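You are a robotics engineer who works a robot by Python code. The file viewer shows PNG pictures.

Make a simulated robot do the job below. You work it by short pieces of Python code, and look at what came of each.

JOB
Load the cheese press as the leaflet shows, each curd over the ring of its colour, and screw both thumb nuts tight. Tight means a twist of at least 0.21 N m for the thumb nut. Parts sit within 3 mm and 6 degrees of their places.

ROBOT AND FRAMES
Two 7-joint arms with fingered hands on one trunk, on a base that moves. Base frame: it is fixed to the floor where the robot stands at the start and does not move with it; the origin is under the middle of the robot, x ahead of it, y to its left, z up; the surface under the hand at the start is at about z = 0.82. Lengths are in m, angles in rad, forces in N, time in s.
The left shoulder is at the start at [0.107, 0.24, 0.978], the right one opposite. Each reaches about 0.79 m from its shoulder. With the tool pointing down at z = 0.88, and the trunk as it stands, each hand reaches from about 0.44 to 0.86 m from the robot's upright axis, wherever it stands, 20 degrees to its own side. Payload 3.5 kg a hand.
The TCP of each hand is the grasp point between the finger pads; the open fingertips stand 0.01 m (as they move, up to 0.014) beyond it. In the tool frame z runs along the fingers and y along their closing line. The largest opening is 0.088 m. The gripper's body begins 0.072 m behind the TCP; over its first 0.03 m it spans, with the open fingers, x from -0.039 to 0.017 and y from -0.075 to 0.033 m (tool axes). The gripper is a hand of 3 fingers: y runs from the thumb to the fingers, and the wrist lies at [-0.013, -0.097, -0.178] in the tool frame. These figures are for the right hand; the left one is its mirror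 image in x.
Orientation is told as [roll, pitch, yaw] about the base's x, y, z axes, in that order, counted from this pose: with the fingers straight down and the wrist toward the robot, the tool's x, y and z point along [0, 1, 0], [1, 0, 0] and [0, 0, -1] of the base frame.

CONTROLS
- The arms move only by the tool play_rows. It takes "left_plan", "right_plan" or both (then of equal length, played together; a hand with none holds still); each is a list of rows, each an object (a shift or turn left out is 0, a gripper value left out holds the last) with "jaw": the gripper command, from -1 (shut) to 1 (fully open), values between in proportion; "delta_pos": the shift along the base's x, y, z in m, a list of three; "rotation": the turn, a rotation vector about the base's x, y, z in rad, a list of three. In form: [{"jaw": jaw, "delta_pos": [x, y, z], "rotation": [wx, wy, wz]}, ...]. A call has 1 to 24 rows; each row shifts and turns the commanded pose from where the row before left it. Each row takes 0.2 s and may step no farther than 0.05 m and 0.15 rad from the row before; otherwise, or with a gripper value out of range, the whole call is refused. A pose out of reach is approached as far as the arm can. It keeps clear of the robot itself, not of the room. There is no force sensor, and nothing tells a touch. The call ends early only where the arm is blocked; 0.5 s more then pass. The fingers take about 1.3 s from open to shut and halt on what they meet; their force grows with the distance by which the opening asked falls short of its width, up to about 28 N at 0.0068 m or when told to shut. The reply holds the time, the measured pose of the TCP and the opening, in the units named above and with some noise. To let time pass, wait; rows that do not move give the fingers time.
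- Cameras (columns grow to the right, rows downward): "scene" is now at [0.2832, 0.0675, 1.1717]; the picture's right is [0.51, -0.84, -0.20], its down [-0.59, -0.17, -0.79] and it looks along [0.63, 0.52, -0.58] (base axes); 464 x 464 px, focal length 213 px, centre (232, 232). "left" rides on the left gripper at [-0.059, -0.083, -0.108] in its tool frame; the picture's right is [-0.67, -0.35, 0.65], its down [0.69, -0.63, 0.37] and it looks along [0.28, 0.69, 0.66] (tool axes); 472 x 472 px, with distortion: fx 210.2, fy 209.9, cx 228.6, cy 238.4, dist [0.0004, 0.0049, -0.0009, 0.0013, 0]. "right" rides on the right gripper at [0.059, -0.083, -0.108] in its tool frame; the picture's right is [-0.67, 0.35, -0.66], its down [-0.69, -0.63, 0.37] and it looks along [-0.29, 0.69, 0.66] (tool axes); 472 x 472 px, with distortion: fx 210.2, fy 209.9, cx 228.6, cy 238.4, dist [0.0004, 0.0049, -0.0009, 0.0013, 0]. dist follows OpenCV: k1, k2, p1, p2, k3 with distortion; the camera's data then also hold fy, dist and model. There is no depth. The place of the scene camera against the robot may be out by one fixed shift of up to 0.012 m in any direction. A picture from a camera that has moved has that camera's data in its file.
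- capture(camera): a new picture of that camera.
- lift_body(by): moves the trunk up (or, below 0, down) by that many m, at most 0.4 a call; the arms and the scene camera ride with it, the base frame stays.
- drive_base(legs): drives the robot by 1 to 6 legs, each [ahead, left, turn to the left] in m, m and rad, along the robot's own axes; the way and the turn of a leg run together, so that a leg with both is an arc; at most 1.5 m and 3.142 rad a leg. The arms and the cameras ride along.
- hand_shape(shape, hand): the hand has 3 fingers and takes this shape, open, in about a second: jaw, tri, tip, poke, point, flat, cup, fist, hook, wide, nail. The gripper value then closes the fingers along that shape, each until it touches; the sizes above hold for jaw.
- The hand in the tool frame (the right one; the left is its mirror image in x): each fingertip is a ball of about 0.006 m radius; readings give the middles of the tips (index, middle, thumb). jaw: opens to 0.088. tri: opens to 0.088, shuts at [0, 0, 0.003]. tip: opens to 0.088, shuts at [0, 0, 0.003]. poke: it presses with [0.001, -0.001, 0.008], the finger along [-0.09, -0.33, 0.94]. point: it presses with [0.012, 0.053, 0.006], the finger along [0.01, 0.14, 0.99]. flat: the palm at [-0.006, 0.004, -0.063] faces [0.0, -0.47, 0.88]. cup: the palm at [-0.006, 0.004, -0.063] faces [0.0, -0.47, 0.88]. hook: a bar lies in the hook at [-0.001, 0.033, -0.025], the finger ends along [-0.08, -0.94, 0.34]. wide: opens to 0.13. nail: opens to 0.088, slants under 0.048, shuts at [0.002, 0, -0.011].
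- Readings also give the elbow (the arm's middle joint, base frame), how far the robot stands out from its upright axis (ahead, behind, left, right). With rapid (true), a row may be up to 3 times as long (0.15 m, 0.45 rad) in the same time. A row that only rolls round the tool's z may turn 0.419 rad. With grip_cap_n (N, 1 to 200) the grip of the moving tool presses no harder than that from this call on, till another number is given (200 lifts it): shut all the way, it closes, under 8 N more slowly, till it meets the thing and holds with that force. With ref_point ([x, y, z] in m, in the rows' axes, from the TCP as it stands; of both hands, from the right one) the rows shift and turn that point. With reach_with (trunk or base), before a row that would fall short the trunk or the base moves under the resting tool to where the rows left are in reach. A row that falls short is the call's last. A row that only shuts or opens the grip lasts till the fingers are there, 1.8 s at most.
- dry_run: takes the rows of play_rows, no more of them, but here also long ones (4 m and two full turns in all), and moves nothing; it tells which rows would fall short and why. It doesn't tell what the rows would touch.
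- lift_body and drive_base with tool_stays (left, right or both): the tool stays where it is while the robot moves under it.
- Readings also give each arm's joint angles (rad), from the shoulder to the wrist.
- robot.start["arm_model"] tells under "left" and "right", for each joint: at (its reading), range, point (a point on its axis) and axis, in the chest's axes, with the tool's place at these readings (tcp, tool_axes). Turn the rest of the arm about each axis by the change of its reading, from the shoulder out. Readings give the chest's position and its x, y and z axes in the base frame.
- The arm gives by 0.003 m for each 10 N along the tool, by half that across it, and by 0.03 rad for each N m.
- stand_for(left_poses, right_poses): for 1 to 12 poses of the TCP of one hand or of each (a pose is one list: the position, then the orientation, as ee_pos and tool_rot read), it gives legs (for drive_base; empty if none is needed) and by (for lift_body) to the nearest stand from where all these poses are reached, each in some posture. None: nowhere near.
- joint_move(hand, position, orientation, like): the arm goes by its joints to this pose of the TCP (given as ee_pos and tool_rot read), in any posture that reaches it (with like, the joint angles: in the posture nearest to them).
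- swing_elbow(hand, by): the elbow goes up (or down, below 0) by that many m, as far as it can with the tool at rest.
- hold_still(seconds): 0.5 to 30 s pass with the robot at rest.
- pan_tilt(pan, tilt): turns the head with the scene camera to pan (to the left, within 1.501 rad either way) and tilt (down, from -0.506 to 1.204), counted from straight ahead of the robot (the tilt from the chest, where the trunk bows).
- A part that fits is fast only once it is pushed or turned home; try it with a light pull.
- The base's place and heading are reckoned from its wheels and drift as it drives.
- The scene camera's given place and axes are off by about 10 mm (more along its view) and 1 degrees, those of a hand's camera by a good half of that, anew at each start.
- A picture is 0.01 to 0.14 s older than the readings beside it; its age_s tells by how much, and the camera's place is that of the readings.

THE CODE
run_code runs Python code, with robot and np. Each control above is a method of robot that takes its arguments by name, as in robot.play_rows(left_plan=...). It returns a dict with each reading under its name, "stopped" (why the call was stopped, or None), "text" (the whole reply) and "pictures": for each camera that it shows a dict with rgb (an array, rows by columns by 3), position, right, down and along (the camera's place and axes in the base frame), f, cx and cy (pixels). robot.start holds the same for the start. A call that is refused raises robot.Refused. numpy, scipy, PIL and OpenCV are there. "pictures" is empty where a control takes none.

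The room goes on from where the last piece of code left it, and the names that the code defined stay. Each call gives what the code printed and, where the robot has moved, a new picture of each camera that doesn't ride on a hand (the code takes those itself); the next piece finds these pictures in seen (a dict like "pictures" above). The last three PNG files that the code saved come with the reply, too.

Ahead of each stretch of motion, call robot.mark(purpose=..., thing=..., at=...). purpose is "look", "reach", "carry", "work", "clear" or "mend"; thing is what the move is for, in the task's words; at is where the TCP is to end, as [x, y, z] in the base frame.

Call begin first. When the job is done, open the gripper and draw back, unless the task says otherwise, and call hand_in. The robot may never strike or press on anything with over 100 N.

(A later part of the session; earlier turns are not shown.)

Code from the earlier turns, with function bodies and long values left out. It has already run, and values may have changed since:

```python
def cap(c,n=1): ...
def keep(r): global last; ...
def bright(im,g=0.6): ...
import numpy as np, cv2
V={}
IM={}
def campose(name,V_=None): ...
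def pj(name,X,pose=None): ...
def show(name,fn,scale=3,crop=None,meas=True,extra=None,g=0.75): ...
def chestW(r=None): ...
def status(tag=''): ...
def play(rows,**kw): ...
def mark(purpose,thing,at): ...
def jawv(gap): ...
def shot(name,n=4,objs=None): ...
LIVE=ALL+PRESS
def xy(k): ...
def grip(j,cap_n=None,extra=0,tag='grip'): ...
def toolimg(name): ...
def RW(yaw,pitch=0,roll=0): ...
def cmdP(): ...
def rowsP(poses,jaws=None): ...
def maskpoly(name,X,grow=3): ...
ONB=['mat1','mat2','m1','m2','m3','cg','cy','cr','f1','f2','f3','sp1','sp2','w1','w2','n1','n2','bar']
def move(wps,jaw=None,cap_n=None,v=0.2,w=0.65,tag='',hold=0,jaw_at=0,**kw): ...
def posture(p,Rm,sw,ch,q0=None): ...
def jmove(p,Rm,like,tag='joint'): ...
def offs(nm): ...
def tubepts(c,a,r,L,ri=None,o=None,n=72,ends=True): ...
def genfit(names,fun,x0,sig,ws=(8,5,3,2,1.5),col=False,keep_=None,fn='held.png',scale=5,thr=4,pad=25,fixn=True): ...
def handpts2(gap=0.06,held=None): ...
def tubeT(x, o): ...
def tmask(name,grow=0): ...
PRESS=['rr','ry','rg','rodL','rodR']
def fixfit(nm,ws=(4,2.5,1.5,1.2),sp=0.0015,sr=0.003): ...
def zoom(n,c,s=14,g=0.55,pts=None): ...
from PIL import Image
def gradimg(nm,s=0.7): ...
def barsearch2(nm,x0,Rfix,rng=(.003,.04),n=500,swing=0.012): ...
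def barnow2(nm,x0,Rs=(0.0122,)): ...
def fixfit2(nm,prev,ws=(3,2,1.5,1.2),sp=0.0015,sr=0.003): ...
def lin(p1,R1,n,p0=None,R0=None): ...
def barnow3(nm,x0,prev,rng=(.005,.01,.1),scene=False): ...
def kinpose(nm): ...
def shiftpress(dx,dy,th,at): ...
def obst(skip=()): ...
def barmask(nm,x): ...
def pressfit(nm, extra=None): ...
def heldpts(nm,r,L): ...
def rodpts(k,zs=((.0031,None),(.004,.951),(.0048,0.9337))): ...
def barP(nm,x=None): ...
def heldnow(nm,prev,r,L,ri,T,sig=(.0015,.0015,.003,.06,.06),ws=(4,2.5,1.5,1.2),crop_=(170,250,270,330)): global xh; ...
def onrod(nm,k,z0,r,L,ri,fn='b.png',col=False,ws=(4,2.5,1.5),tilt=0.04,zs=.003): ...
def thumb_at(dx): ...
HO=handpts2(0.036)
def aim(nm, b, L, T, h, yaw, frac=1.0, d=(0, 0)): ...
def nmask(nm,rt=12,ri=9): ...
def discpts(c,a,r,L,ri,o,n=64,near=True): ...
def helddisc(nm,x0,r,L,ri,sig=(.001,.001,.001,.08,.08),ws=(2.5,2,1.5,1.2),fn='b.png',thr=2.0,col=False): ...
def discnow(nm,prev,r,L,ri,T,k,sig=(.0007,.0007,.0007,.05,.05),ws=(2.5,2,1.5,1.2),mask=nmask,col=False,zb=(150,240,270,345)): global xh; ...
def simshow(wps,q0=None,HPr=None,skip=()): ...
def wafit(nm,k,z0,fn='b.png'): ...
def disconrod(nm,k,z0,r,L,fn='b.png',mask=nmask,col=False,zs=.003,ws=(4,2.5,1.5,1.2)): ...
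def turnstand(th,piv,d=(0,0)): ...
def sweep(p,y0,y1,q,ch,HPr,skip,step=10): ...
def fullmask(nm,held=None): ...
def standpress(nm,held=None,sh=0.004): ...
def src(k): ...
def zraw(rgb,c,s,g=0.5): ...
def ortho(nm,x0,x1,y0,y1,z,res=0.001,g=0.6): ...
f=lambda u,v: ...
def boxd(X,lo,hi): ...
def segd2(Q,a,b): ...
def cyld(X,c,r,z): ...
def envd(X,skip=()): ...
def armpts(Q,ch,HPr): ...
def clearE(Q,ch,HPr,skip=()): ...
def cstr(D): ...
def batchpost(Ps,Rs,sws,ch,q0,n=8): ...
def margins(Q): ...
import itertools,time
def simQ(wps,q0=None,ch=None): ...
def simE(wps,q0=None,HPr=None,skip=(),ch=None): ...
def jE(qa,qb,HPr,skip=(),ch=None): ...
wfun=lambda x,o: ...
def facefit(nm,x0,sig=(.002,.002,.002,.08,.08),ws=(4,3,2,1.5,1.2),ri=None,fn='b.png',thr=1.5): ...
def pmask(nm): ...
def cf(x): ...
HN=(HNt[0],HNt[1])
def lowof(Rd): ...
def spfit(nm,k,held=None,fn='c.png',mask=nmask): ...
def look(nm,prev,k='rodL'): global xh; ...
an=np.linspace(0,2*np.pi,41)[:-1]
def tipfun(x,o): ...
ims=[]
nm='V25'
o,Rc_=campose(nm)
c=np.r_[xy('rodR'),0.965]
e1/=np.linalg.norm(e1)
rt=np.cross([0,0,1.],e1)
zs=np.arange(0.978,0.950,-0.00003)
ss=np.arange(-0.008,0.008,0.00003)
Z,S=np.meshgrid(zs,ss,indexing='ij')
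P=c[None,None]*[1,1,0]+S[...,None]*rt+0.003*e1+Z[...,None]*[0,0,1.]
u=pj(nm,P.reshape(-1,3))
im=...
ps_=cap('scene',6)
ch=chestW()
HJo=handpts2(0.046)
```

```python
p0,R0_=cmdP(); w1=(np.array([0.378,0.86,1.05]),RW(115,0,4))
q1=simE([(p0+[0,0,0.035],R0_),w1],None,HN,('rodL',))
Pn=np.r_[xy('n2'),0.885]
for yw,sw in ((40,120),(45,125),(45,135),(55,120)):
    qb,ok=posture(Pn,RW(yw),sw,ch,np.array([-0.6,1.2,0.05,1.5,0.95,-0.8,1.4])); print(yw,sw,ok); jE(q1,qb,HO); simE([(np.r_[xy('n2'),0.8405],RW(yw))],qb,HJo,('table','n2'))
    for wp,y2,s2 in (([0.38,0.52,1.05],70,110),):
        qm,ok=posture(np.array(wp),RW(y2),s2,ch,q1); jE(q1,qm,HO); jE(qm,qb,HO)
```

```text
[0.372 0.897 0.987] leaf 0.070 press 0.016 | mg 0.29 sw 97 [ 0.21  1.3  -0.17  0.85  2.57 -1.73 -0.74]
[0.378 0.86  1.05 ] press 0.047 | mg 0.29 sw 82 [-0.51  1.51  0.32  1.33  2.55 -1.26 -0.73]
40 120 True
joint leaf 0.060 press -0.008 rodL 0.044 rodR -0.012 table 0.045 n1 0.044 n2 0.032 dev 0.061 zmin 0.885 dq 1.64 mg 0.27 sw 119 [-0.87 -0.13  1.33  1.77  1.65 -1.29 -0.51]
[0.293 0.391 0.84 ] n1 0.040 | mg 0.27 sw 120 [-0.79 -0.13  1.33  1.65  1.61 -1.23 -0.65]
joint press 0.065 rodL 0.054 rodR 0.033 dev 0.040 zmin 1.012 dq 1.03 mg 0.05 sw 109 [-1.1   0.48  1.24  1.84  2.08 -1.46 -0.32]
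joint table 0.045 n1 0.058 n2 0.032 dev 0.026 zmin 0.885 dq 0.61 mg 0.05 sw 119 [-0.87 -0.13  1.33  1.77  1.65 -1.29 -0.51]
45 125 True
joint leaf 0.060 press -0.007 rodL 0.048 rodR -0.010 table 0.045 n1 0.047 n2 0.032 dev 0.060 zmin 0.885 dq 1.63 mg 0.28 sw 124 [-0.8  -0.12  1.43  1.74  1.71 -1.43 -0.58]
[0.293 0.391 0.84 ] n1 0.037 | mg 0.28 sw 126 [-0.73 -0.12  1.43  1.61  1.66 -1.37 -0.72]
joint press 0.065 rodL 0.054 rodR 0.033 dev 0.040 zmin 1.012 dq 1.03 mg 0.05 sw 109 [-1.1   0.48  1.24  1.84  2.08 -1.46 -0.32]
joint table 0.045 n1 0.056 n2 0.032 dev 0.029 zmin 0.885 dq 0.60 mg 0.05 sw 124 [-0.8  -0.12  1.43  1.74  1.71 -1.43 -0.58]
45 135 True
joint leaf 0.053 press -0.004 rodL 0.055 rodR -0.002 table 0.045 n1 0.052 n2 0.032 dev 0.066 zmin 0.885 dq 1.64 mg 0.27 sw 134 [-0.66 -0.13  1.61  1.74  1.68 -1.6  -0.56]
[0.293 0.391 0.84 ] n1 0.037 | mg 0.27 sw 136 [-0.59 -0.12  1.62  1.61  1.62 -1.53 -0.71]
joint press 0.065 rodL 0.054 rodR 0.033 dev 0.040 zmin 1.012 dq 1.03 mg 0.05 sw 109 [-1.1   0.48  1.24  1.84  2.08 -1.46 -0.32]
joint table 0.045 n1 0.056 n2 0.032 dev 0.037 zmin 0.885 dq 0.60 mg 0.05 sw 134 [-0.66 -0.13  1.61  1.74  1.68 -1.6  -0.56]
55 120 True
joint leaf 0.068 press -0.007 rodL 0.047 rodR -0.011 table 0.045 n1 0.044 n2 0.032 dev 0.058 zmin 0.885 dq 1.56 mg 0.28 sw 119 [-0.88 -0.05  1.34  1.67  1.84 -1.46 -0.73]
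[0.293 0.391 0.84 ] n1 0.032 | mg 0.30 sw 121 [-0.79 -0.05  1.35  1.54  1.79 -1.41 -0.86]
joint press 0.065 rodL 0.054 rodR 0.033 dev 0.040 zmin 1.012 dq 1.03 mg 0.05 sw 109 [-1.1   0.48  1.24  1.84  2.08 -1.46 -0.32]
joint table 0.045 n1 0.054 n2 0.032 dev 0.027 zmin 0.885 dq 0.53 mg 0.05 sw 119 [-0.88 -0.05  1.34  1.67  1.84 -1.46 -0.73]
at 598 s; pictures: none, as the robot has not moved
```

```python
YN=42; wm=np.array([0.39,0.50,1.06])
qb,ok=posture(Pn,RW(YN),130,ch,np.array([-0.6,1.2,0.05,1.5,0.95,-0.8,1.4])); qm,ok2=posture(wm,RW(65),128,ch,q1)
D1=jE(q1,qm,HO); D2=jE(qm,qb,HO); assert ok and ok2 and min(v.min() for v in D1.values())>0.025 and min(v.min() for v in D2.values())>0.025 and margins(qm[None])[0]>0.15
mark('clear','washer',w1[0]); move([(p0+[0,0,0.035],R0_,0.1),w1],v=0.16,tag='up')
mark('reach','thumb nut',np.r_[xy('n2'),0.8405])
keep(robot.hand_shape(shape='jaw',hand='right'))
D1=jE(last['right_joint angles'],qm,HO); assert min(v.min() for v in D1.values())>0.025
jmove(wm,RW(65),qm); jmove(Pn,RW(YN),qb)
shot('V71',objs=ONB); Image.fromarray(zoom('V71',(0,0,472,472),2,0.6,pts=np.array([[*xy(k),0.842] for k in ONB]))).save('a.png')
```

```text
joint rodL 0.061 rodR 0.060 dev 0.018 zmin 1.042 dq 1.14 mg 0.26 sw 127 [-0.89  0.42  1.45  1.81  2.04 -1.8  -0.14]
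joint table 0.045 n1 0.057 n2 0.032 dev 0.019 zmin 0.885 dq 0.56 mg 0.26 sw 129 [-0.73 -0.14  1.51  1.76  1.66 -1.48 -0.53]
up t 600.0 tcp [0.3782 0.8607 1.0509] yaw 115.0 err mm [0.2 0.7 0.9] mrad [-4. -1. -0.] gap 0.0404 q [-0.47  1.44  0.37  1.34  2.48 -1.33 -0.66] sw 89 clr 0.126 
joint rodL 0.063 rodR 0.058 dev 0.016 zmin 1.040 dq 1.08 mg 0.26 sw 127 [-0.89  0.42  1.45  1.81  2.04 -1.8  -0.14]
joint t 602.8 tcp [0.3893 0.4984 1.061 ] yaw 65.1 err mm [-0.7 -1.6  1. ] mrad [-1.  1. -2.] gap 0.0831 q [-0.81  0.41  1.52  1.8   2.04 -1.93 -0.1 ] sw 133 clr 0.145 
joint t 604.3 tcp [0.2923 0.3908 0.8867] yaw 42.1 err mm [-1.  -0.5  1.7] mrad [-2. -3. -2.] gap 0.0831 q [-1.1  -0.03  1.03  1.75  1.75 -1.   -0.6 ] sw 101 clr 0.156
at 604 s; pictures: scene, a.png
```

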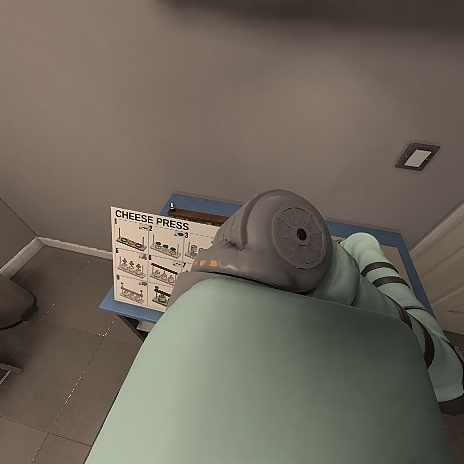

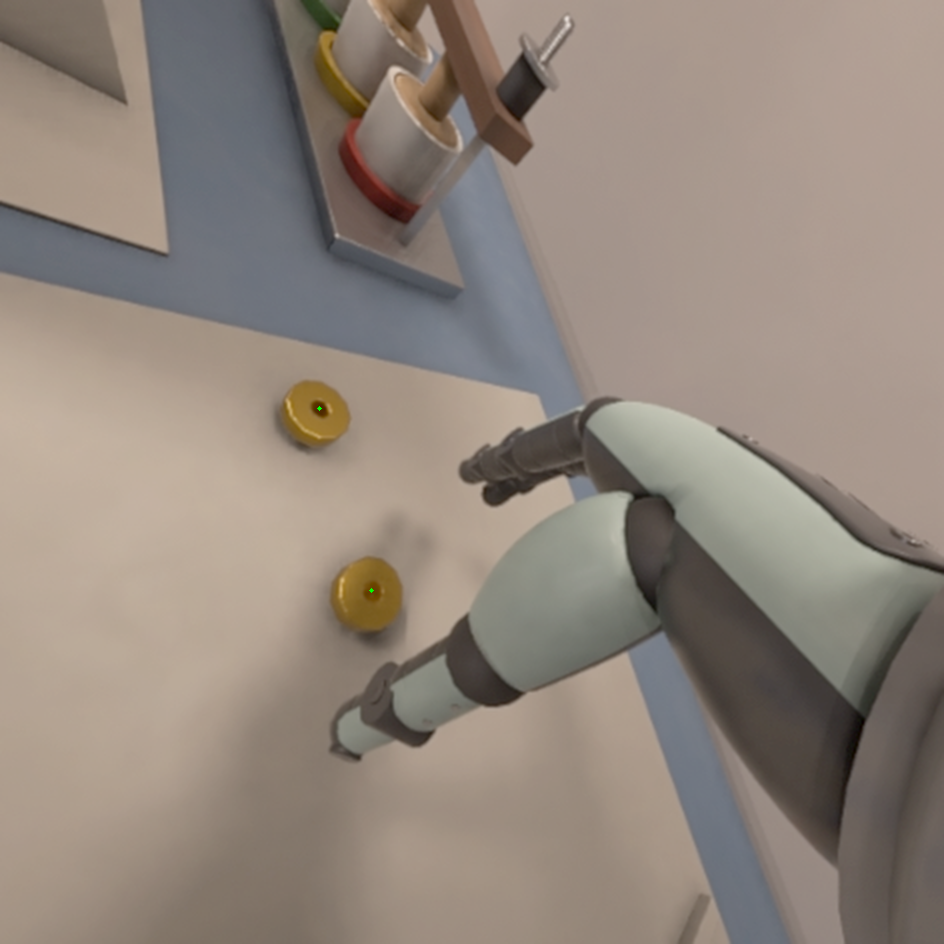

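```python
code='''
def nutpts(c,a,R,L,ph,ri,o,ref=(1.,0,0),n=12,inner=True):
    # c: middle of the nut, a: its axis (towards the camera's side is the top)
    a=np.array(a,float)/np.linalg.norm(a); a=a*np.sign((o-c)@a); e1=np.array(ref,float); e1=e1-a*(e1@a); e1/=np.linalg.norm(e1); e2=np.cross(a,e1)
    an=ph+np.arange(n+1)*2*np.pi/n; Vx=R*(np.outer(np.cos(an),e1)+np.outer(np.sin(an),e2)); P=[];T=[];K=[]; f=np.array([.2,.4,.6,.8])[:,None]
    for i in range(n):
        m=(Vx[i]+Vx[i+1])/2; vis=((o-c-m)@m)/np.linalg.norm(m)/np.linalg.norm(o-c); t=(Vx[i+1]-Vx[i]); pts=Vx[i]+f*t; t=t/np.linalg.norm(t)
        P.append(c+a*L/2+pts); T.append(np.tile(t,(4,1))); K+=['t' if vis<0 else 'f']*4
        P.append(c-a*L/2+pts); T.append(np.tile(t,(4,1))); K+=['b' if vis>0.12 else 'x']*4
    if ri:
        an=np.arange(24)*np.pi/12; P.append(c+a*L/2+ri*(np.outer(np.cos(an),e1)+np.outer(np.sin(an),e2))); T.append(-np.outer(np.sin(an),e1)+np.outer(np.cos(an),e2)); K+=['i']*24
    return np.vstack(P),np.vstack(T),np.array(K)
keepn=lambda u,K,P:(K!='x')&(K!='f')
'''
exec(code); open('lib32.py','w').write(code); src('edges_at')
fullmask('V71'); fixfit('V71'); print(offs('V71')); IM['V71']['mask']=None
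NF={}
for k in ('n2','n1'):
    best=None
    for ph in (0,0.17,0.35):
        x=genfit(['V71'],lambda x,o:nutpts(np.r_[x[:2],x[2]-x[3]/2],[0,0,1.],x[4],x[3],x[5],x[6],o),[*xy(k),0.8423,0.009,0.014,ph,0.0035],[.002,.002,.0007,.001,.001,.15,.0005],ws=(2.5,1.5,1.2),fn='a.png' if k=='n2' else 'b.png',thr=2,col=True,keep_=keepn,pad=8)
    NF[k]=x
```

```text
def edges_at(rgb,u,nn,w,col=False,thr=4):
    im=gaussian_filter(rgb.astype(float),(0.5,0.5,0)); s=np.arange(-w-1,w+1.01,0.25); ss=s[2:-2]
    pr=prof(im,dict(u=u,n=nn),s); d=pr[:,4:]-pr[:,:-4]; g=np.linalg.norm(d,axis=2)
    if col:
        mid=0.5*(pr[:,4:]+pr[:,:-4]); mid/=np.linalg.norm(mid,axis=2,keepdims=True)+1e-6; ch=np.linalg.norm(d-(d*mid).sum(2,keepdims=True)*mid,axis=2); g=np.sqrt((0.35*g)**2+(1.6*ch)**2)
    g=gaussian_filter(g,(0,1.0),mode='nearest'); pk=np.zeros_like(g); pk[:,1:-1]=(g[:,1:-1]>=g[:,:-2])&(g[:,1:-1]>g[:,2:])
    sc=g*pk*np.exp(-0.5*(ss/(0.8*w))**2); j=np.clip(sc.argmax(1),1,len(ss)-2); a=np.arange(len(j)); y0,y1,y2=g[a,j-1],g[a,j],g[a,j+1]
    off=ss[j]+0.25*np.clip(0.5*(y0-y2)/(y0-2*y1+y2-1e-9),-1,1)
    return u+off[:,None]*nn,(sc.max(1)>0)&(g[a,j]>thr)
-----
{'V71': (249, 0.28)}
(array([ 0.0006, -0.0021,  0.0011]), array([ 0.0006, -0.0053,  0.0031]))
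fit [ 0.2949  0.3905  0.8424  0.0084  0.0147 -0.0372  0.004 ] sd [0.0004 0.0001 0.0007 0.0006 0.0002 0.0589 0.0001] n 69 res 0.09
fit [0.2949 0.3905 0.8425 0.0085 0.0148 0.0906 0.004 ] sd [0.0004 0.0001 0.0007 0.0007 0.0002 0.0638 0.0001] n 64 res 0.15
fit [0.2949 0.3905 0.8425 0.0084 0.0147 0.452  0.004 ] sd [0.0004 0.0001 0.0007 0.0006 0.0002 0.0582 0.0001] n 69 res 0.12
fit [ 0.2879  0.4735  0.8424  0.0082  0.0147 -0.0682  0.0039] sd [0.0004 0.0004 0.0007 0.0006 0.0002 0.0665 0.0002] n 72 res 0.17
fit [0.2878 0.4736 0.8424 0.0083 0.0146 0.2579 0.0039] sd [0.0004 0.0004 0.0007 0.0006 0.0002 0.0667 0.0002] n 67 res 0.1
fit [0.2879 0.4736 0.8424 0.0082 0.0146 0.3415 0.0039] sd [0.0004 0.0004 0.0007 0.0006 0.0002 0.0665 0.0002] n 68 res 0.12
at 604 s; pictures: a.png, b.png
```

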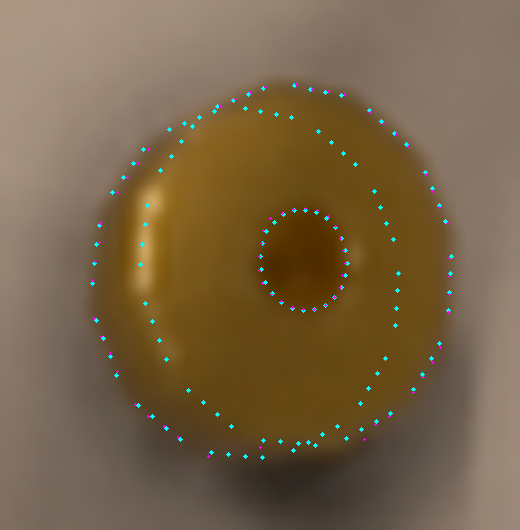

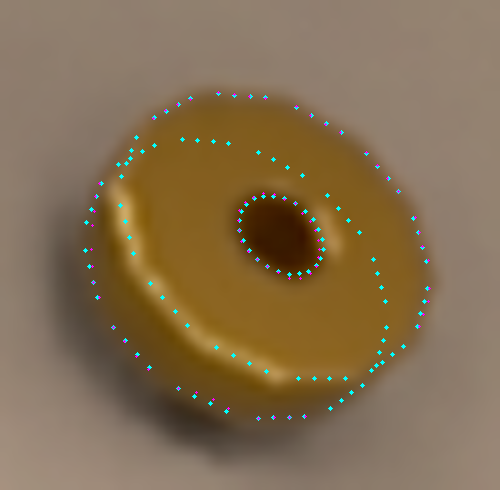

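```python
RN,LN,RIN=0.0144,0.0085,0.004
for k in NF: V[k+'_x'],V[k+'_y']=NF[k][:2]
Rg=RW(YN); cN=np.r_[xy('n2'),0.8382]; cTn=np.array([-0.002,-0.0008,0.003]); pg=cN-Rg@cTn-offs('V71')[0]*0.6
rows=rowsP(lin(pg+[0,0,0.014],Rg,3),[jawv(0.046)]*3); print(robot.dry_run(right_plan=rowsP(lin(pg,Rg,4)))['text'][:300])
play(rows+[dict(delta_pos=[0,0,0])]); status(); print(last['right_fingertips'])
shot('V72',objs=ONB); fullmask('V72'); fixfit2('V72','V71'); print(offs('V72')); tmask('V72')
x=genfit(['V72','V71'],lambda x,o:discpts(np.r_[x[:2],x[2]-x[3]/2],[0,0,1.],x[4],x[3],x[5],o,near=False),[*xy('n2'),0.8424,LN,RN,RIN],[.002,.002,.003,.001,.001,.0005],ws=(3,2,1.5,1.2),fn='a.png',thr=2,col=True,pad=14)
pt,Rt=toolimg('V72'); print('centre in tool',((np.r_[x[:2],x[2]-x[3]/2]-pt)@Rt*1000).round(1))
```

```text
every row is in reach
right fingertips at the last pose, as now bent (base frame): [[0.608, 0.505, 0.839], [0.621, 0.499, 0.838], [0.563, 0.417, 0.84]]
 t 606.2 tcp [0.2942 0.3943 0.8536] yaw 42.1 err mm [ 0.4  0.6 -0.9] mrad [-2. -2. -2.] gap 0.0459 q [-1.03 -0.03  1.02  1.66  1.73 -0.97 -0.68] sw 102 clr 0.155 
[[0.0047, 0.0295, 0.0042], [-0.0094, 0.0288, 0.0036], [0.0, -0.0296, 0.0037]]
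{'V72': (214, 0.18)}
(array([ 0.0015, -0.0003, -0.0003]), array([0.0002, 0.0001, 0.0033]))
fit [0.2947 0.3905 0.8427 0.0083 0.0143 0.004 ] sd [0.0009 0.0001 0.0013 0.0006 0.0002 0.0001] n 245 res 0.15
centre in tool [-1.8 -2.4 15.7]
at 606 s; pictures: scene, a.png
```

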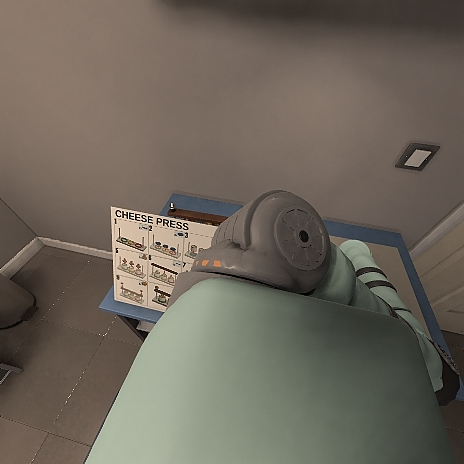

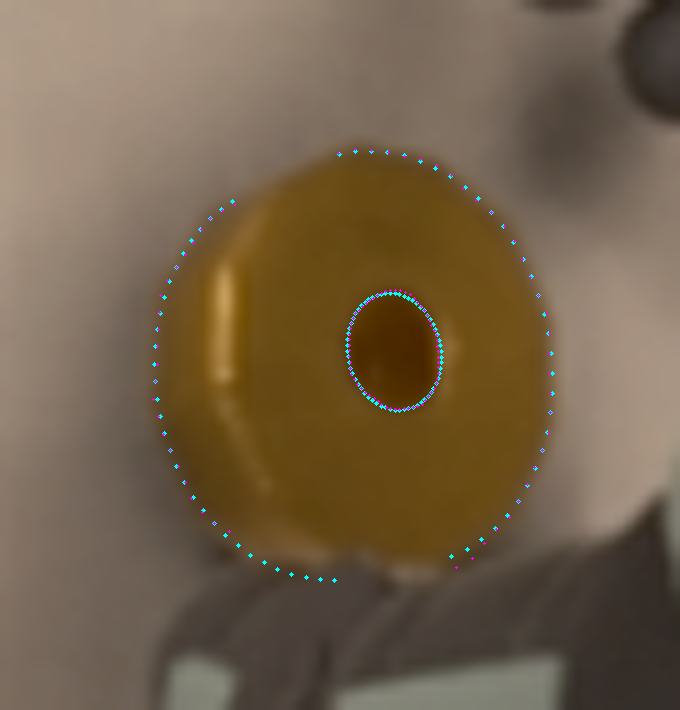

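```python
RN,LN=0.0143,0.0084
c=(np.r_[x[:2],x[2]-x[3]/2]-pt)@Rt; p0,R0_=cmdP(); d=R0_@(c-[-0.002,-0.0006,0.003])
play(rowsP([(p0+d*f,R0_) for f in ([.7,.7,.25],[1,1,.6],[1,1,.9],[1,1,1])],[jawv(0.040)]*4),grip_cap_n=10); status('round')
shot('V73',objs=ONB); fullmask('V73'); fixfit2('V73','V72'); tmask('V73')
xh=helddisc('V73',np.array([-0.002,-0.0006,0.003,0,0]),RN,LN,RIN,sig=(.002,.002,.002,.01,.01),ws=(4,2.5,1.5,1.2),col=True)
pt,Rt=toolimg('V73'); print('by world',((np.r_[x[:2],x[2]-x[3]/2]-pt)@Rt*1000).round(1))
```

```text
round t 607.4 tcp [0.293  0.3937 0.8424] yaw 42.1 err mm [0.7 1.  0.6] mrad [-2. -2. -2.] gap 0.039 q [-1.01 -0.03  1.02  1.63  1.73 -0.96 -0.72] sw 102 clr 0.157 
{'V73': (224, 0.14)}
fit [-0.0018 -0.0009  0.0033  0.0005  0.0011] sd [0.0004 0.0005 0.0008 0.0093 0.0095] n 136 res 0.19
  tool mm [-1.8 -0.9  3.3] tilt [0.  0.1]
by world [-1.7 -1.3  2.6]
at 607 s; pictures: scene, b.png
```

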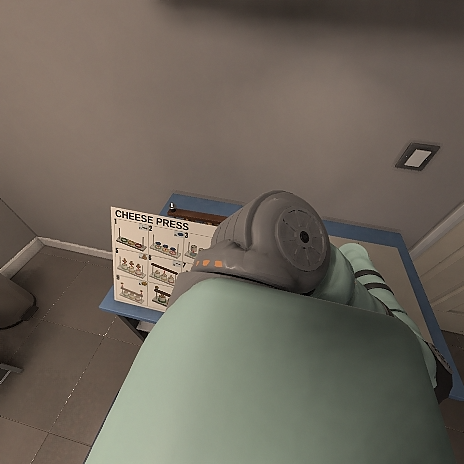

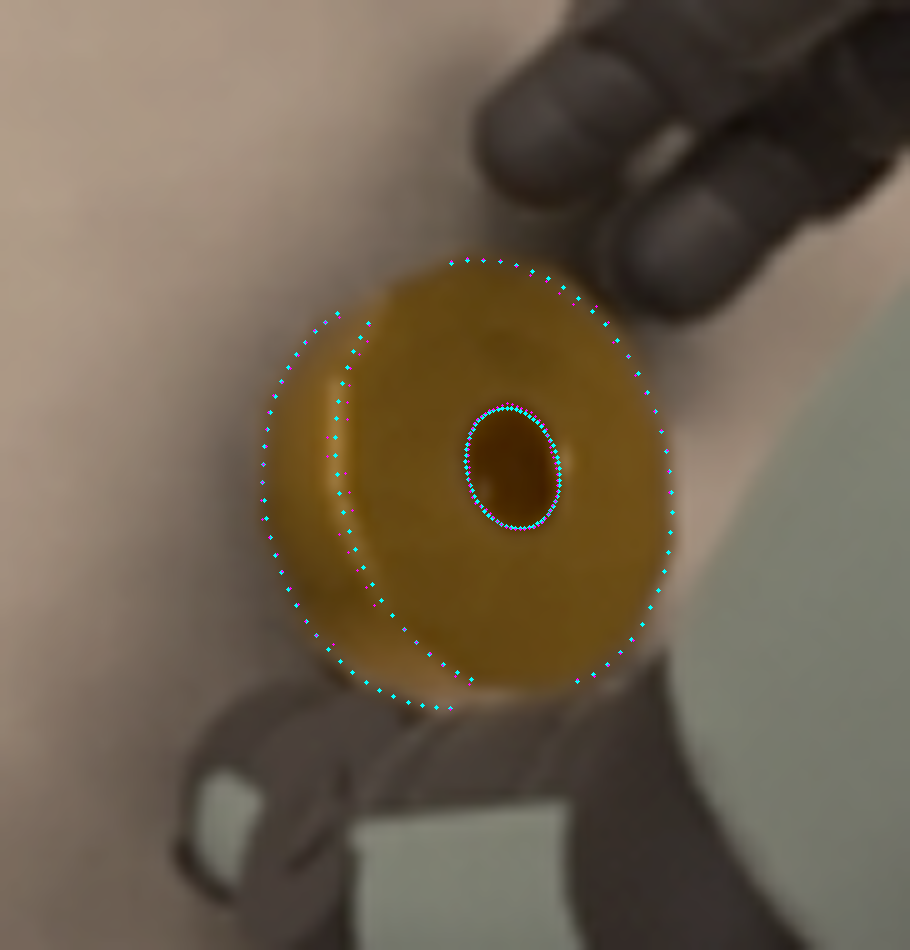

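```python
grip(-1,10,extra=1)
p0,R0_=cmdP(); mark('carry','thumb nut',np.r_[xy('rodL'),0.98])
move([(p0+[0,0,0.012],R0_,0.05),(p0+[0.012,0.004,0.045],R0_)],v=0.1,tag='lifted'); print(last['right_fingertips'])
shot('V74',objs=['n1']); tmask('V74')
xh=helddisc('V74',xh,RN,LN,RIN,sig=(.002,.002,.001,.1,.1),ws=(3,2,1.5,1.2),col=True)
Image.fromarray(zoom('V74',(130,230,280,350),7,0.6)).save('a.png')
```

```text
grip t 608.9 tcp [0.293  0.3936 0.8423] yaw 42.1 err mm [0.7 0.9 0.5] mrad [-2. -2. -2.] gap 0.0227 q [-1.01 -0.03  1.02  1.63  1.73 -0.96 -0.72] sw 102 clr 0.157 
   tips [[0.0051, 0.0151, 0.0043], [-0.0089, 0.0171, 0.0027], [0.0003, -0.019, 0.0021]]
lifted t 610.1 tcp [0.3039 0.3974 0.8867] yaw 42.1 err mm [-0.4  0.7 -0.1] mrad [-2. -2. -2.] gap 0.022 q [-1.1   0.01  1.02  1.74  1.74 -0.99 -0.57] sw 101 clr 0.149 
[[0.0064, 0.0152, 0.0036], [-0.0089, 0.0171, 0.0027], [0.0003, -0.019, 0.0021]]
fit [-0.0014 -0.001   0.0034  0.0292  0.0277] sd [0.0004 0.0005 0.0007 0.027  0.0245] n 121 res 0.19
  tool mm [-1.4 -1.   3.4] tilt [1.7 1.6]
at 610 s; pictures: scene, b.png, a.png
```

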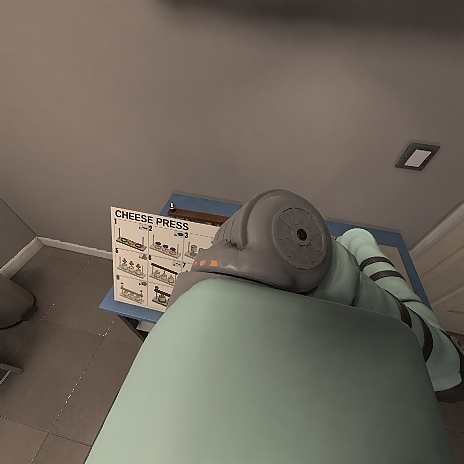

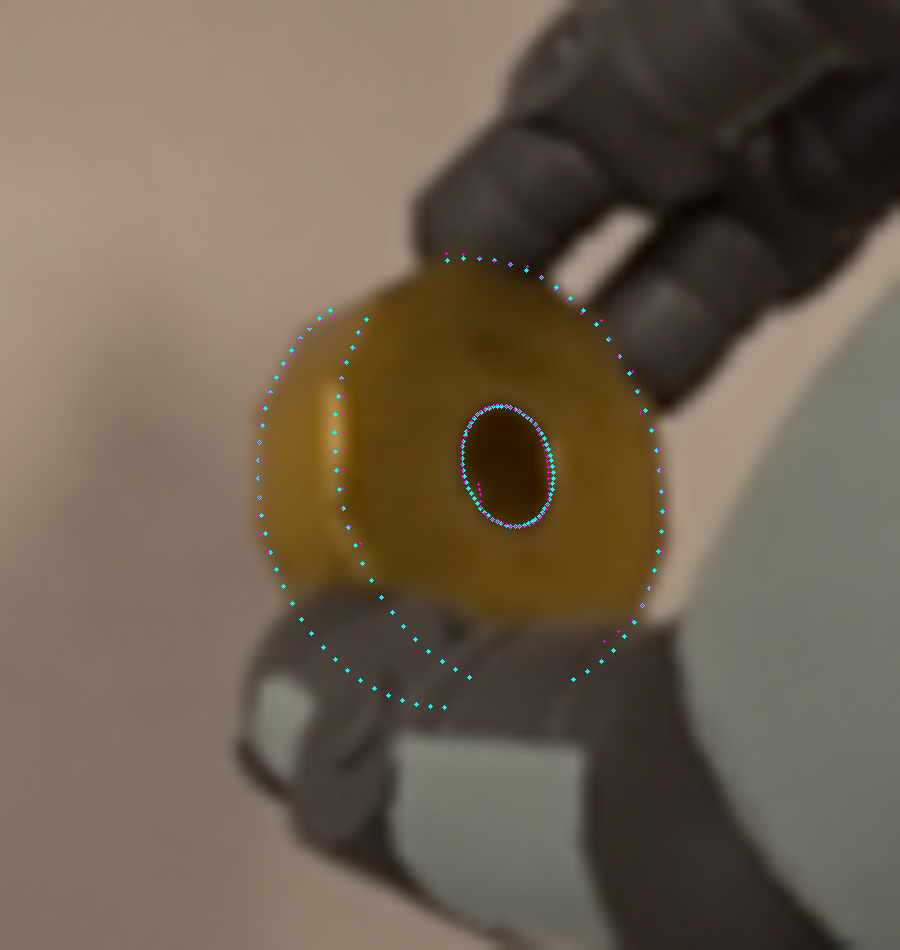

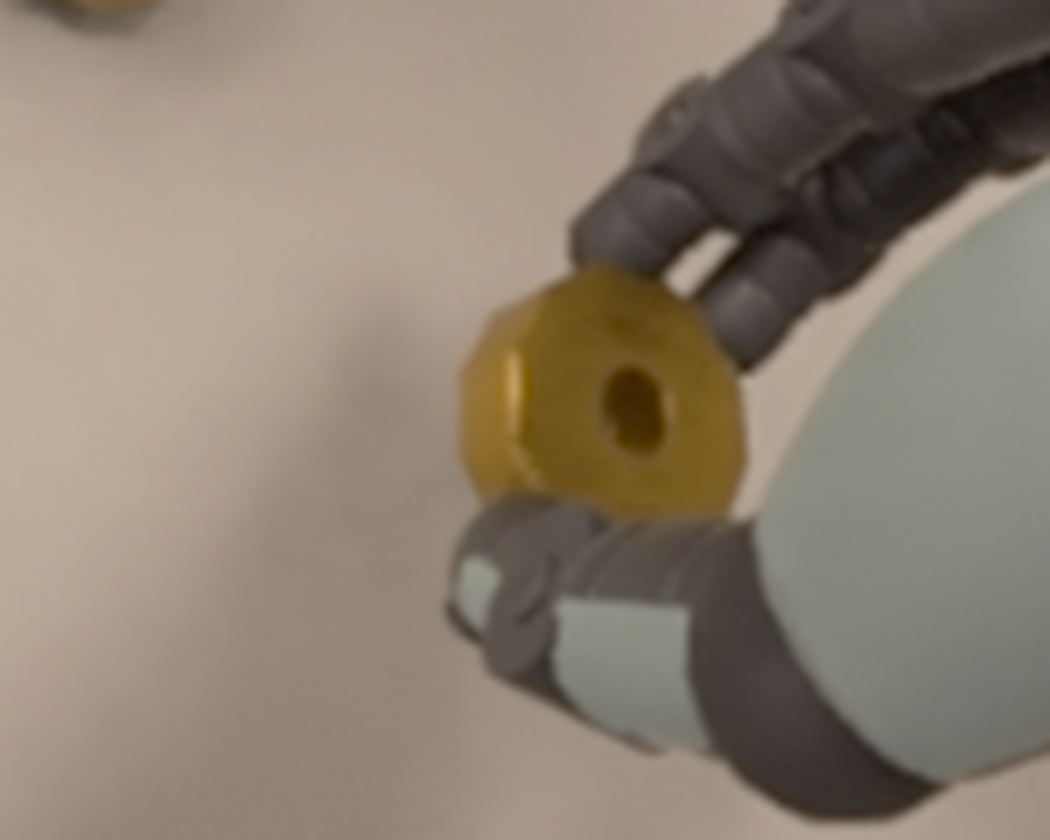

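```python
ONB.remove('n2'); LIVE.remove('n2')
T=np.array([0.3732,0.8967,0.9762]); ch=chestW(); qn=np.array(last['right_joint angles'])
HJn=handpts2(0.024,np.array([[-0.002+0.0145*np.cos(t),0.0145*np.sin(t),0.008] for t in np.arange(0,6.2,0.8)]))
def cyc(p,y0,y1,q,n,ch,HPr,skip):
    for i in range(n):
        for a_,b_ in ((y0,y1),(y1,y0)):
            Q=simQ([(p,RW(y)) for y in np.linspace(a_,b_,6)[1:]],q,ch); D,sw=clearE(Q,ch,HPr,skip); q=Q[-1]
            if i in (0,n-1): print(f'  {i} {a_}>{b_}',cstr(D),'mg %.2f sw %.0f>%.0f'%(margins(Q).min(),sw[0],sw[-1]),q.round(2))
    return q
for y0,sw in ((150,95),(165,100),(175,105)):
    q,ok=posture(T+[0,0,0.012],RW(y0),sw,ch,np.array([0.01,1.38,-0.12,1.08,2.5,-1.42,-0.87])); print(y0,sw,ok,q.round(2))
    cyc(T+[0,0,0.0],y0,0,q,4,ch,HJn,('rodL',))
```

```text
150 95 True [ 0.24  1.33 -0.24  0.88  2.61 -1.78 -1.17]
  0 150>0 leaf 0.029 press 0.030 mg 0.26 sw 93>76 [ 0.16  1.52 -0.53  1.7   1.31 -1.64  2.43]
  0 0>150 leaf 0.029 press 0.030 mg 0.25 sw 75>93 [ 0.25  1.32 -0.28  0.86  2.61 -1.76 -1.21]
  3 150>0 leaf 0.029 press 0.030 mg 0.26 sw 92>75 [ 0.19  1.54 -0.57  1.7   1.32 -1.62  2.44]
  3 0>150 leaf 0.029 press 0.030 mg 0.25 sw 74>93 [ 0.25  1.32 -0.28  0.86  2.61 -1.76 -1.21]
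165 100 True [ 0.43  1.27 -0.33  0.69  2.65 -2.08 -1.28]
  0 165>0 leaf 0.029 press 0.030 mg 0.25 sw 101>79 [ 0.12  1.49 -0.46  1.7   1.3  -1.67  2.42]
  0 0>165 leaf 0.029 press 0.030 mg 0.25 sw 78>100 [ 0.44  1.24 -0.32  0.65  2.61 -2.08 -1.31]
  3 165>0 leaf 0.029 press 0.030 mg 0.25 sw 99>77 [ 0.15  1.52 -0.51  1.7   1.31 -1.64  2.43]
  3 0>165 leaf 0.029 press 0.030 mg 0.25 sw 76>100 [ 0.44  1.24 -0.32  0.65  2.61 -2.08 -1.31]
175 105 True [ 0.56  1.21 -0.36  0.55  2.64 -2.29 -1.35]
  0 175>0 leaf 0.029 press 0.030 mg 0.25 sw 105>80 [ 0.11  1.48 -0.43  1.7   1.3  -1.69  2.41]
  0 0>175 leaf 0.029 press 0.030 mg 0.25 sw 79>104 [ 0.58  1.19 -0.37  0.49  2.61 -2.27 -1.39]
  3 175>0 leaf 0.029 press 0.030 mg 0.25 sw 103>77 [ 0.15  1.52 -0.51  1.7   1.31 -1.65  2.43]
  3 0>175 leaf 0.029 press 0.030 mg 0.25 sw 76>104 [ 0.58  1.19 -0.37  0.49  2.61 -2.27 -1.39]
at 610 s; pictures: none, as the robot has not moved
```

```python
Y0=160; LT=0.0127; wm=np.array([0.39,0.50,1.07]); w2=np.array([0.376,0.89,1.045])
qm,ok=posture(wm,RW(70),130,ch,qn); q2,ok2=posture(w2,RW(Y0),100,ch,np.array([0.24,1.33,-0.24,0.88,2.61,-1.78,-1.17]))
D1=jE(qn,qm,HJn); D2=jE(qm,q2,HJn); assert ok and ok2 and min(v.min() for v in D1.values())>0.025 and min(v.min() for v in D2.values())>0.025
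jmove(wm,RW(70),qm); assert last['right_finger_gap']>0.018
D2=jE(last['right_joint angles'],q2,HJn); assert min(v.min() for v in D2.values())>0.025
jmove(w2,RW(Y0),q2); print(last['right_fingertips'])
shot('V75',objs=PRESS); tmask('V75'); xh=helddisc('V75',xh,RN,LN,RIN,sig=(.001,.001,.001,.1,.1),ws=(3,2,1.5,1.2),col=True)
fullmask('V75',heldpts('V75',RN,LN)); fixfit('V75'); print(offs('V75'))
show('V75','a.png',scale=4,crop=(0,200,280,440),extra=rodpts('rodL',((.0031,0.9762),(.0144,.958))))
```

```text
joint table 0.045 n1 0.058 dev 0.015 zmin 0.885 dq 0.91 mg 0.06 sw 129 [-0.87  0.46  1.49  1.78  2.12 -1.9  -0.16]
joint leaf 0.003 press 0.034 rodL 0.029 rodR 0.020 dev 0.088 zmin 0.980 dq 1.67 mg 0.15 sw 99 [ 0.31  1.38 -0.19  0.87  2.72 -2.08 -1.09]
Traceback (most recent call last):
  File "code443", line 3, in <module>
    D1=jE(qn,qm,HJn); D2=jE(qm,q2,HJn); assert ok and ok2 and min(v.min() for v in D1.values())>0.025 and min(v.min() for v in D2.values())>0.025
                                               ^^^^^^^^^^^^^^^^^^^^^^^^^^^^^^^^^^^^^^^^^^^^^^^^^^^^^^^^^^^^^^^^^^^^^^^^^^^^^^^^^^^^^^^^^^^^^^^^^^
AssertionError
at 610 s; pictures: none, as the robot has not moved
```

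```python
for yw,sw,wp in ((115,85,[0.385,0.84,1.06]),(125,88,[0.385,0.85,1.06]),(135,90,[0.385,0.86,1.06])):
    q2,ok2=posture(np.array(wp),RW(yw),sw,ch,np.array([-0.47,1.44,0.37,1.34,2.48,-1.33,-0.66])); jE(qm,q2,HJn)
    simE([(T+[0,0,0.05],RW(Y0)),(T+[0,0,0.012],RW(Y0))],q2,HJn,('rodL',))
```

```text
joint  dev 0.014 zmin 1.060 dq 1.01 mg 0.28 sw 84 [-0.67  1.47  0.5   1.41  2.48 -1.23 -0.74]
[0.373 0.897 1.026]  | mg 0.25 sw 106 [ 0.33  1.3  -0.11  0.83  2.61 -2.12 -1.07]
[0.373 0.897 0.988] press 0.042 | mg 0.27 sw 108 [ 0.35  1.23 -0.12  0.75  2.52 -2.08 -1.17]
joint rodR 0.070 dev 0.017 zmin 1.050 dq 1.13 mg 0.28 sw 87 [-0.47  1.48  0.36  1.29  2.57 -1.42 -0.84]
[0.373 0.897 1.026]  | mg 0.25 sw 106 [ 0.33  1.3  -0.11  0.83  2.61 -2.12 -1.07]
[0.373 0.897 0.988] press 0.042 | mg 0.27 sw 108 [ 0.35  1.23 -0.12  0.75  2.52 -2.08 -1.17]
joint leaf 0.062 rodL 0.065 rodR 0.055 dev 0.038 zmin 1.032 dq 1.30 mg 0.21 sw 89 [-0.25  1.49  0.19  1.17  2.65 -1.6  -0.94]
[0.373 0.897 1.026]  | mg 0.25 sw 106 [ 0.33  1.3  -0.1   0.83  2.61 -2.12 -1.07]
[0.373 0.897 0.988] press 0.042 | mg 0.28 sw 108 [ 0.34  1.23 -0.11  0.75  2.52 -2.08 -1.17]
at 610 s; pictures: none, as the robot has not moved
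```

```python
w2=np.array([0.385,0.85,1.06]); q2,ok2=posture(w2,RW(125),88,ch,np.array([-0.47,1.44,0.37,1.34,2.48,-1.33,-0.66]))
jmove(wm,RW(70),qm); assert last['right_finger_gap']>0.018
D2=jE(last['right_joint angles'],q2,HJn); assert min(v.min() for v in D2.values())>0.025
jmove(w2,RW(125),q2)
def nutbot(): return xh[:3]-tubeT(xh,0)*(LT-LN/2)
print(tubeT(xh,0))
Rp=RW(Y0); pp=T+[0,0,0.016]-Rp@nutbot()
move([(pp+[0,0,0.02],Rp),(pp,Rp,0.06)],v=0.15,w=0.7,hold=1); print(last['right_fingertips'])
shot('V75',objs=PRESS); tmask('V75'); xh=helddisc('V75',xh,RN,LN,RIN,sig=(.001,.001,.001,.1,.1),ws=(3,2,1.5,1.2),col=True)
fullmask('V75',heldpts('V75',RN,LN)); fixfit('V75'); print(offs('V75'))
show('V75','a.png',scale=4,crop=(0,200,280,440),extra=rodpts('rodL',((.0031,0.9762),(.0144,.958))))
```

```text
joint t 612.0 tcp [0.3899 0.5005 1.0698] yaw 70.0 err mm [-0.1  0.5 -0.2] mrad [-4. -3. -1.] gap 0.0206 q [-0.85  0.45  1.51  1.77  2.12 -1.93 -0.16] sw 131 clr 0.150 
joint  dev 0.015 zmin 1.053 dq 1.15 mg 0.29 sw 87 [-0.47  1.48  0.36  1.29  2.57 -1.42 -0.84]
joint t 614.1 tcp [0.3863 0.8519 1.0584] yaw 125.0 err mm [ 1.3  1.9 -1.6] mrad [-2.  3. -1.] gap 0.0205 q [-0.44  1.42  0.4   1.3   2.51 -1.47 -0.8 ] sw 92 clr 0.124 
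[-0.0277  0.0292 -0.9992]
 t 616.9 tcp [0.372  0.8956 1.0028] yaw 159.9 err mm [ 0.3 -0.5 -1.3] mrad [ 2. -1.  2.] gap 0.0202 q [ 0.28  1.28 -0.09  0.85  2.57 -2.06 -1.13] sw 105 clr 0.083 
[[0.0047, 0.0148, 0.0038], [-0.0086, 0.0158, 0.0032], [-0.0014, -0.0195, 0.0034]]
fit [-0.0018 -0.0012  0.0034  0.0067 -0.0281] sd [0.0004 0.0005 0.0007 0.0306 0.0288] n 116 res 0.18
  tool mm [-1.8 -1.2  3.4] tilt [ 0.4 -1.6]
{'V75': (83, 0.16)}
(array([ 0.0019,  0.0008, -0.0004]), array([ 0.0025, -0.0025, -0.0016]))
at 617 s; pictures: scene, b.png, a.png
```

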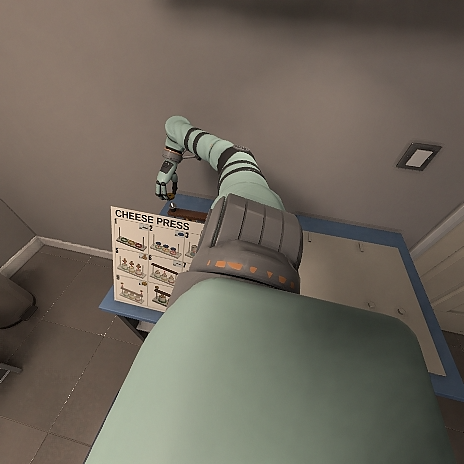

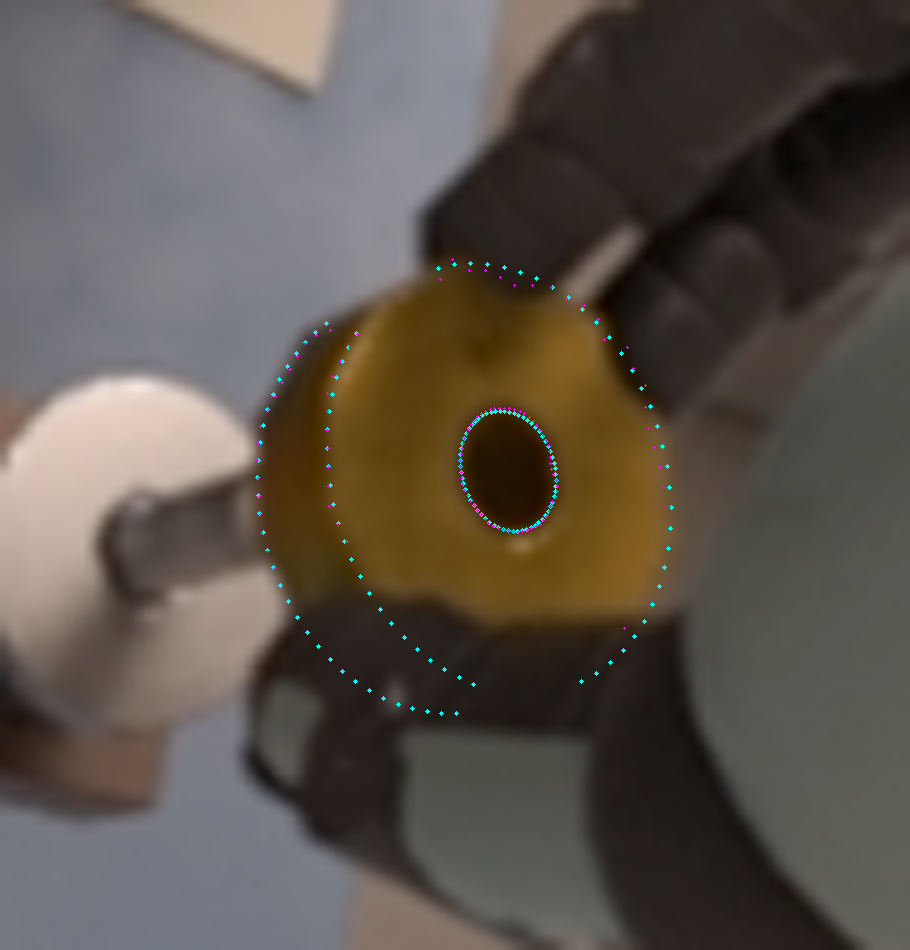

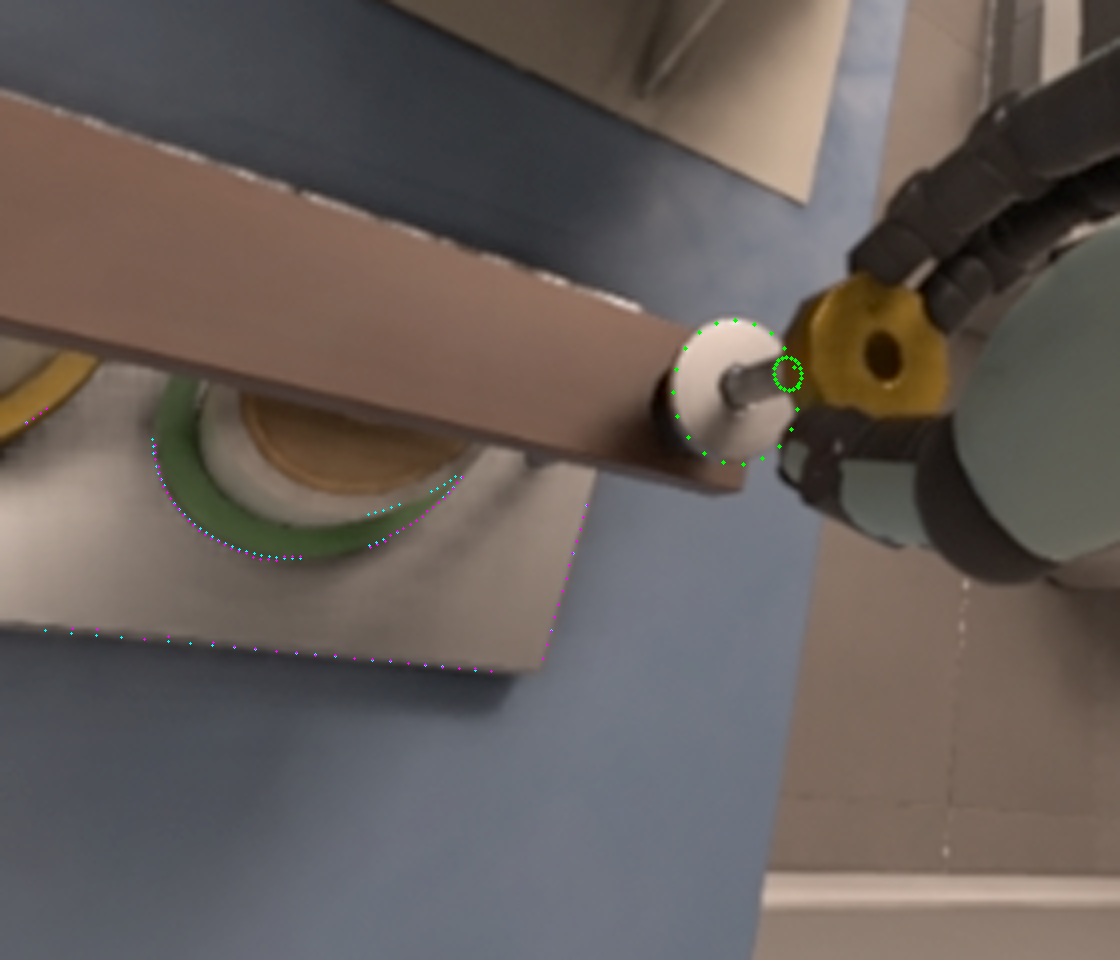

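```python
RWt=0.0144
def wfit(nm,k,fn='c.png',held=True):
    tmask(nm)
    if held: maskpoly(nm,heldpts(nm,RN,LN),2)
    x=genfit([nm],lambda x,o:discpts(np.r_[x[:2],x[2]-0.0015],[0,0,1.],RWt,0.003,None,o),[*WREF[k],0.958],[.002,.002,.0006],ws=(2.5,1.5,1.2),fn=fn,thr=2,pad=14)
    d=x-np.r_[WREF[k],0.958]; print('  washer off',(d*1000).round(1)); return d
def shank(nm,k,fn='a.png'):
    tmask(nm); maskpoly(nm,heldpts(nm,RN,LN),1); o=campose(nm)[0]; e1=o[:2]-xy(k); e1/=np.linalg.norm(e1); e2=np.array([-e1[1],e1[0]])
    x=genfit([nm],lambda x,o:tubepts(np.r_[xy(k)+x[0]*e2,0.966],[0,0,1.],x[1],0.016,None,o),[0,0.0037],[.002,.0004],ws=(2,1.5,1.2),fn=fn,thr=2,pad=14,keep_=lambda u,K,P:K=='s')
    print('  shank side offset',(x[0]*e2*1000).round(1),'r',x[1].round(4)); return x[0]*e2
WREF={'rodL':np.array([0.3723,0.8971])}
def nutlook(nm,prev,k='rodL',sig=(.0005,.0005,.0005,.04,.04)):
    global xh
    if nm not in IM: shot(nm,objs=PRESS)
    fullmask(nm,heldpts(nm,RN,LN)); fixfit2(nm,prev) if prev else fixfit(nm)
    tmask(nm); xh=helddisc(nm,xh,RN,LN,RIN,sig=sig,ws=(2.5,1.5,1.2),col=True); pt,Rt=toolimg(nm); b=pt+Rt@nutbot()
    print('bottom - tip',((b-T)*1000).round(1),(Rt@tubeT(xh,0)).round(3),'offs',(offs(nm)[0]*1000).round(1),last['right_fingertips']); return b
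b=nutlook('V75',None); wfit('V75','rodL'); shank('V75','rodL')
```

```text
{'V75': (81, 0.16)}
fit [-0.0018 -0.0012  0.0034  0.0079 -0.0339] sd [0.0002 0.0003 0.0004 0.0234 0.023 ] n 116 res 0.16
  tool mm [-1.8 -1.2  3.4] tilt [ 0.5 -1.9]
bottom - tip [ 2.2  1.8 15.6] [-0.022 -0.032  0.999] offs [ 1.9  0.8 -0.4] [[0.0047, 0.0148, 0.0038], [-0.0086, 0.0158, 0.0032], [-0.0014, -0.0195, 0.0034]]
fit [0.3729 0.8969 0.9578] sd [0.0002 0.0003 0.0006] n 56 res 0.22
  washer off [ 0.6 -0.2 -0.2]
fit [-0.0003  0.0037] sd [0.0001 0.0001] n 35 res 0.08
  shank side offset [-0.2 -0.2] r 0.0037
at 617 s; pictures: b.png, c.png, a.png
```

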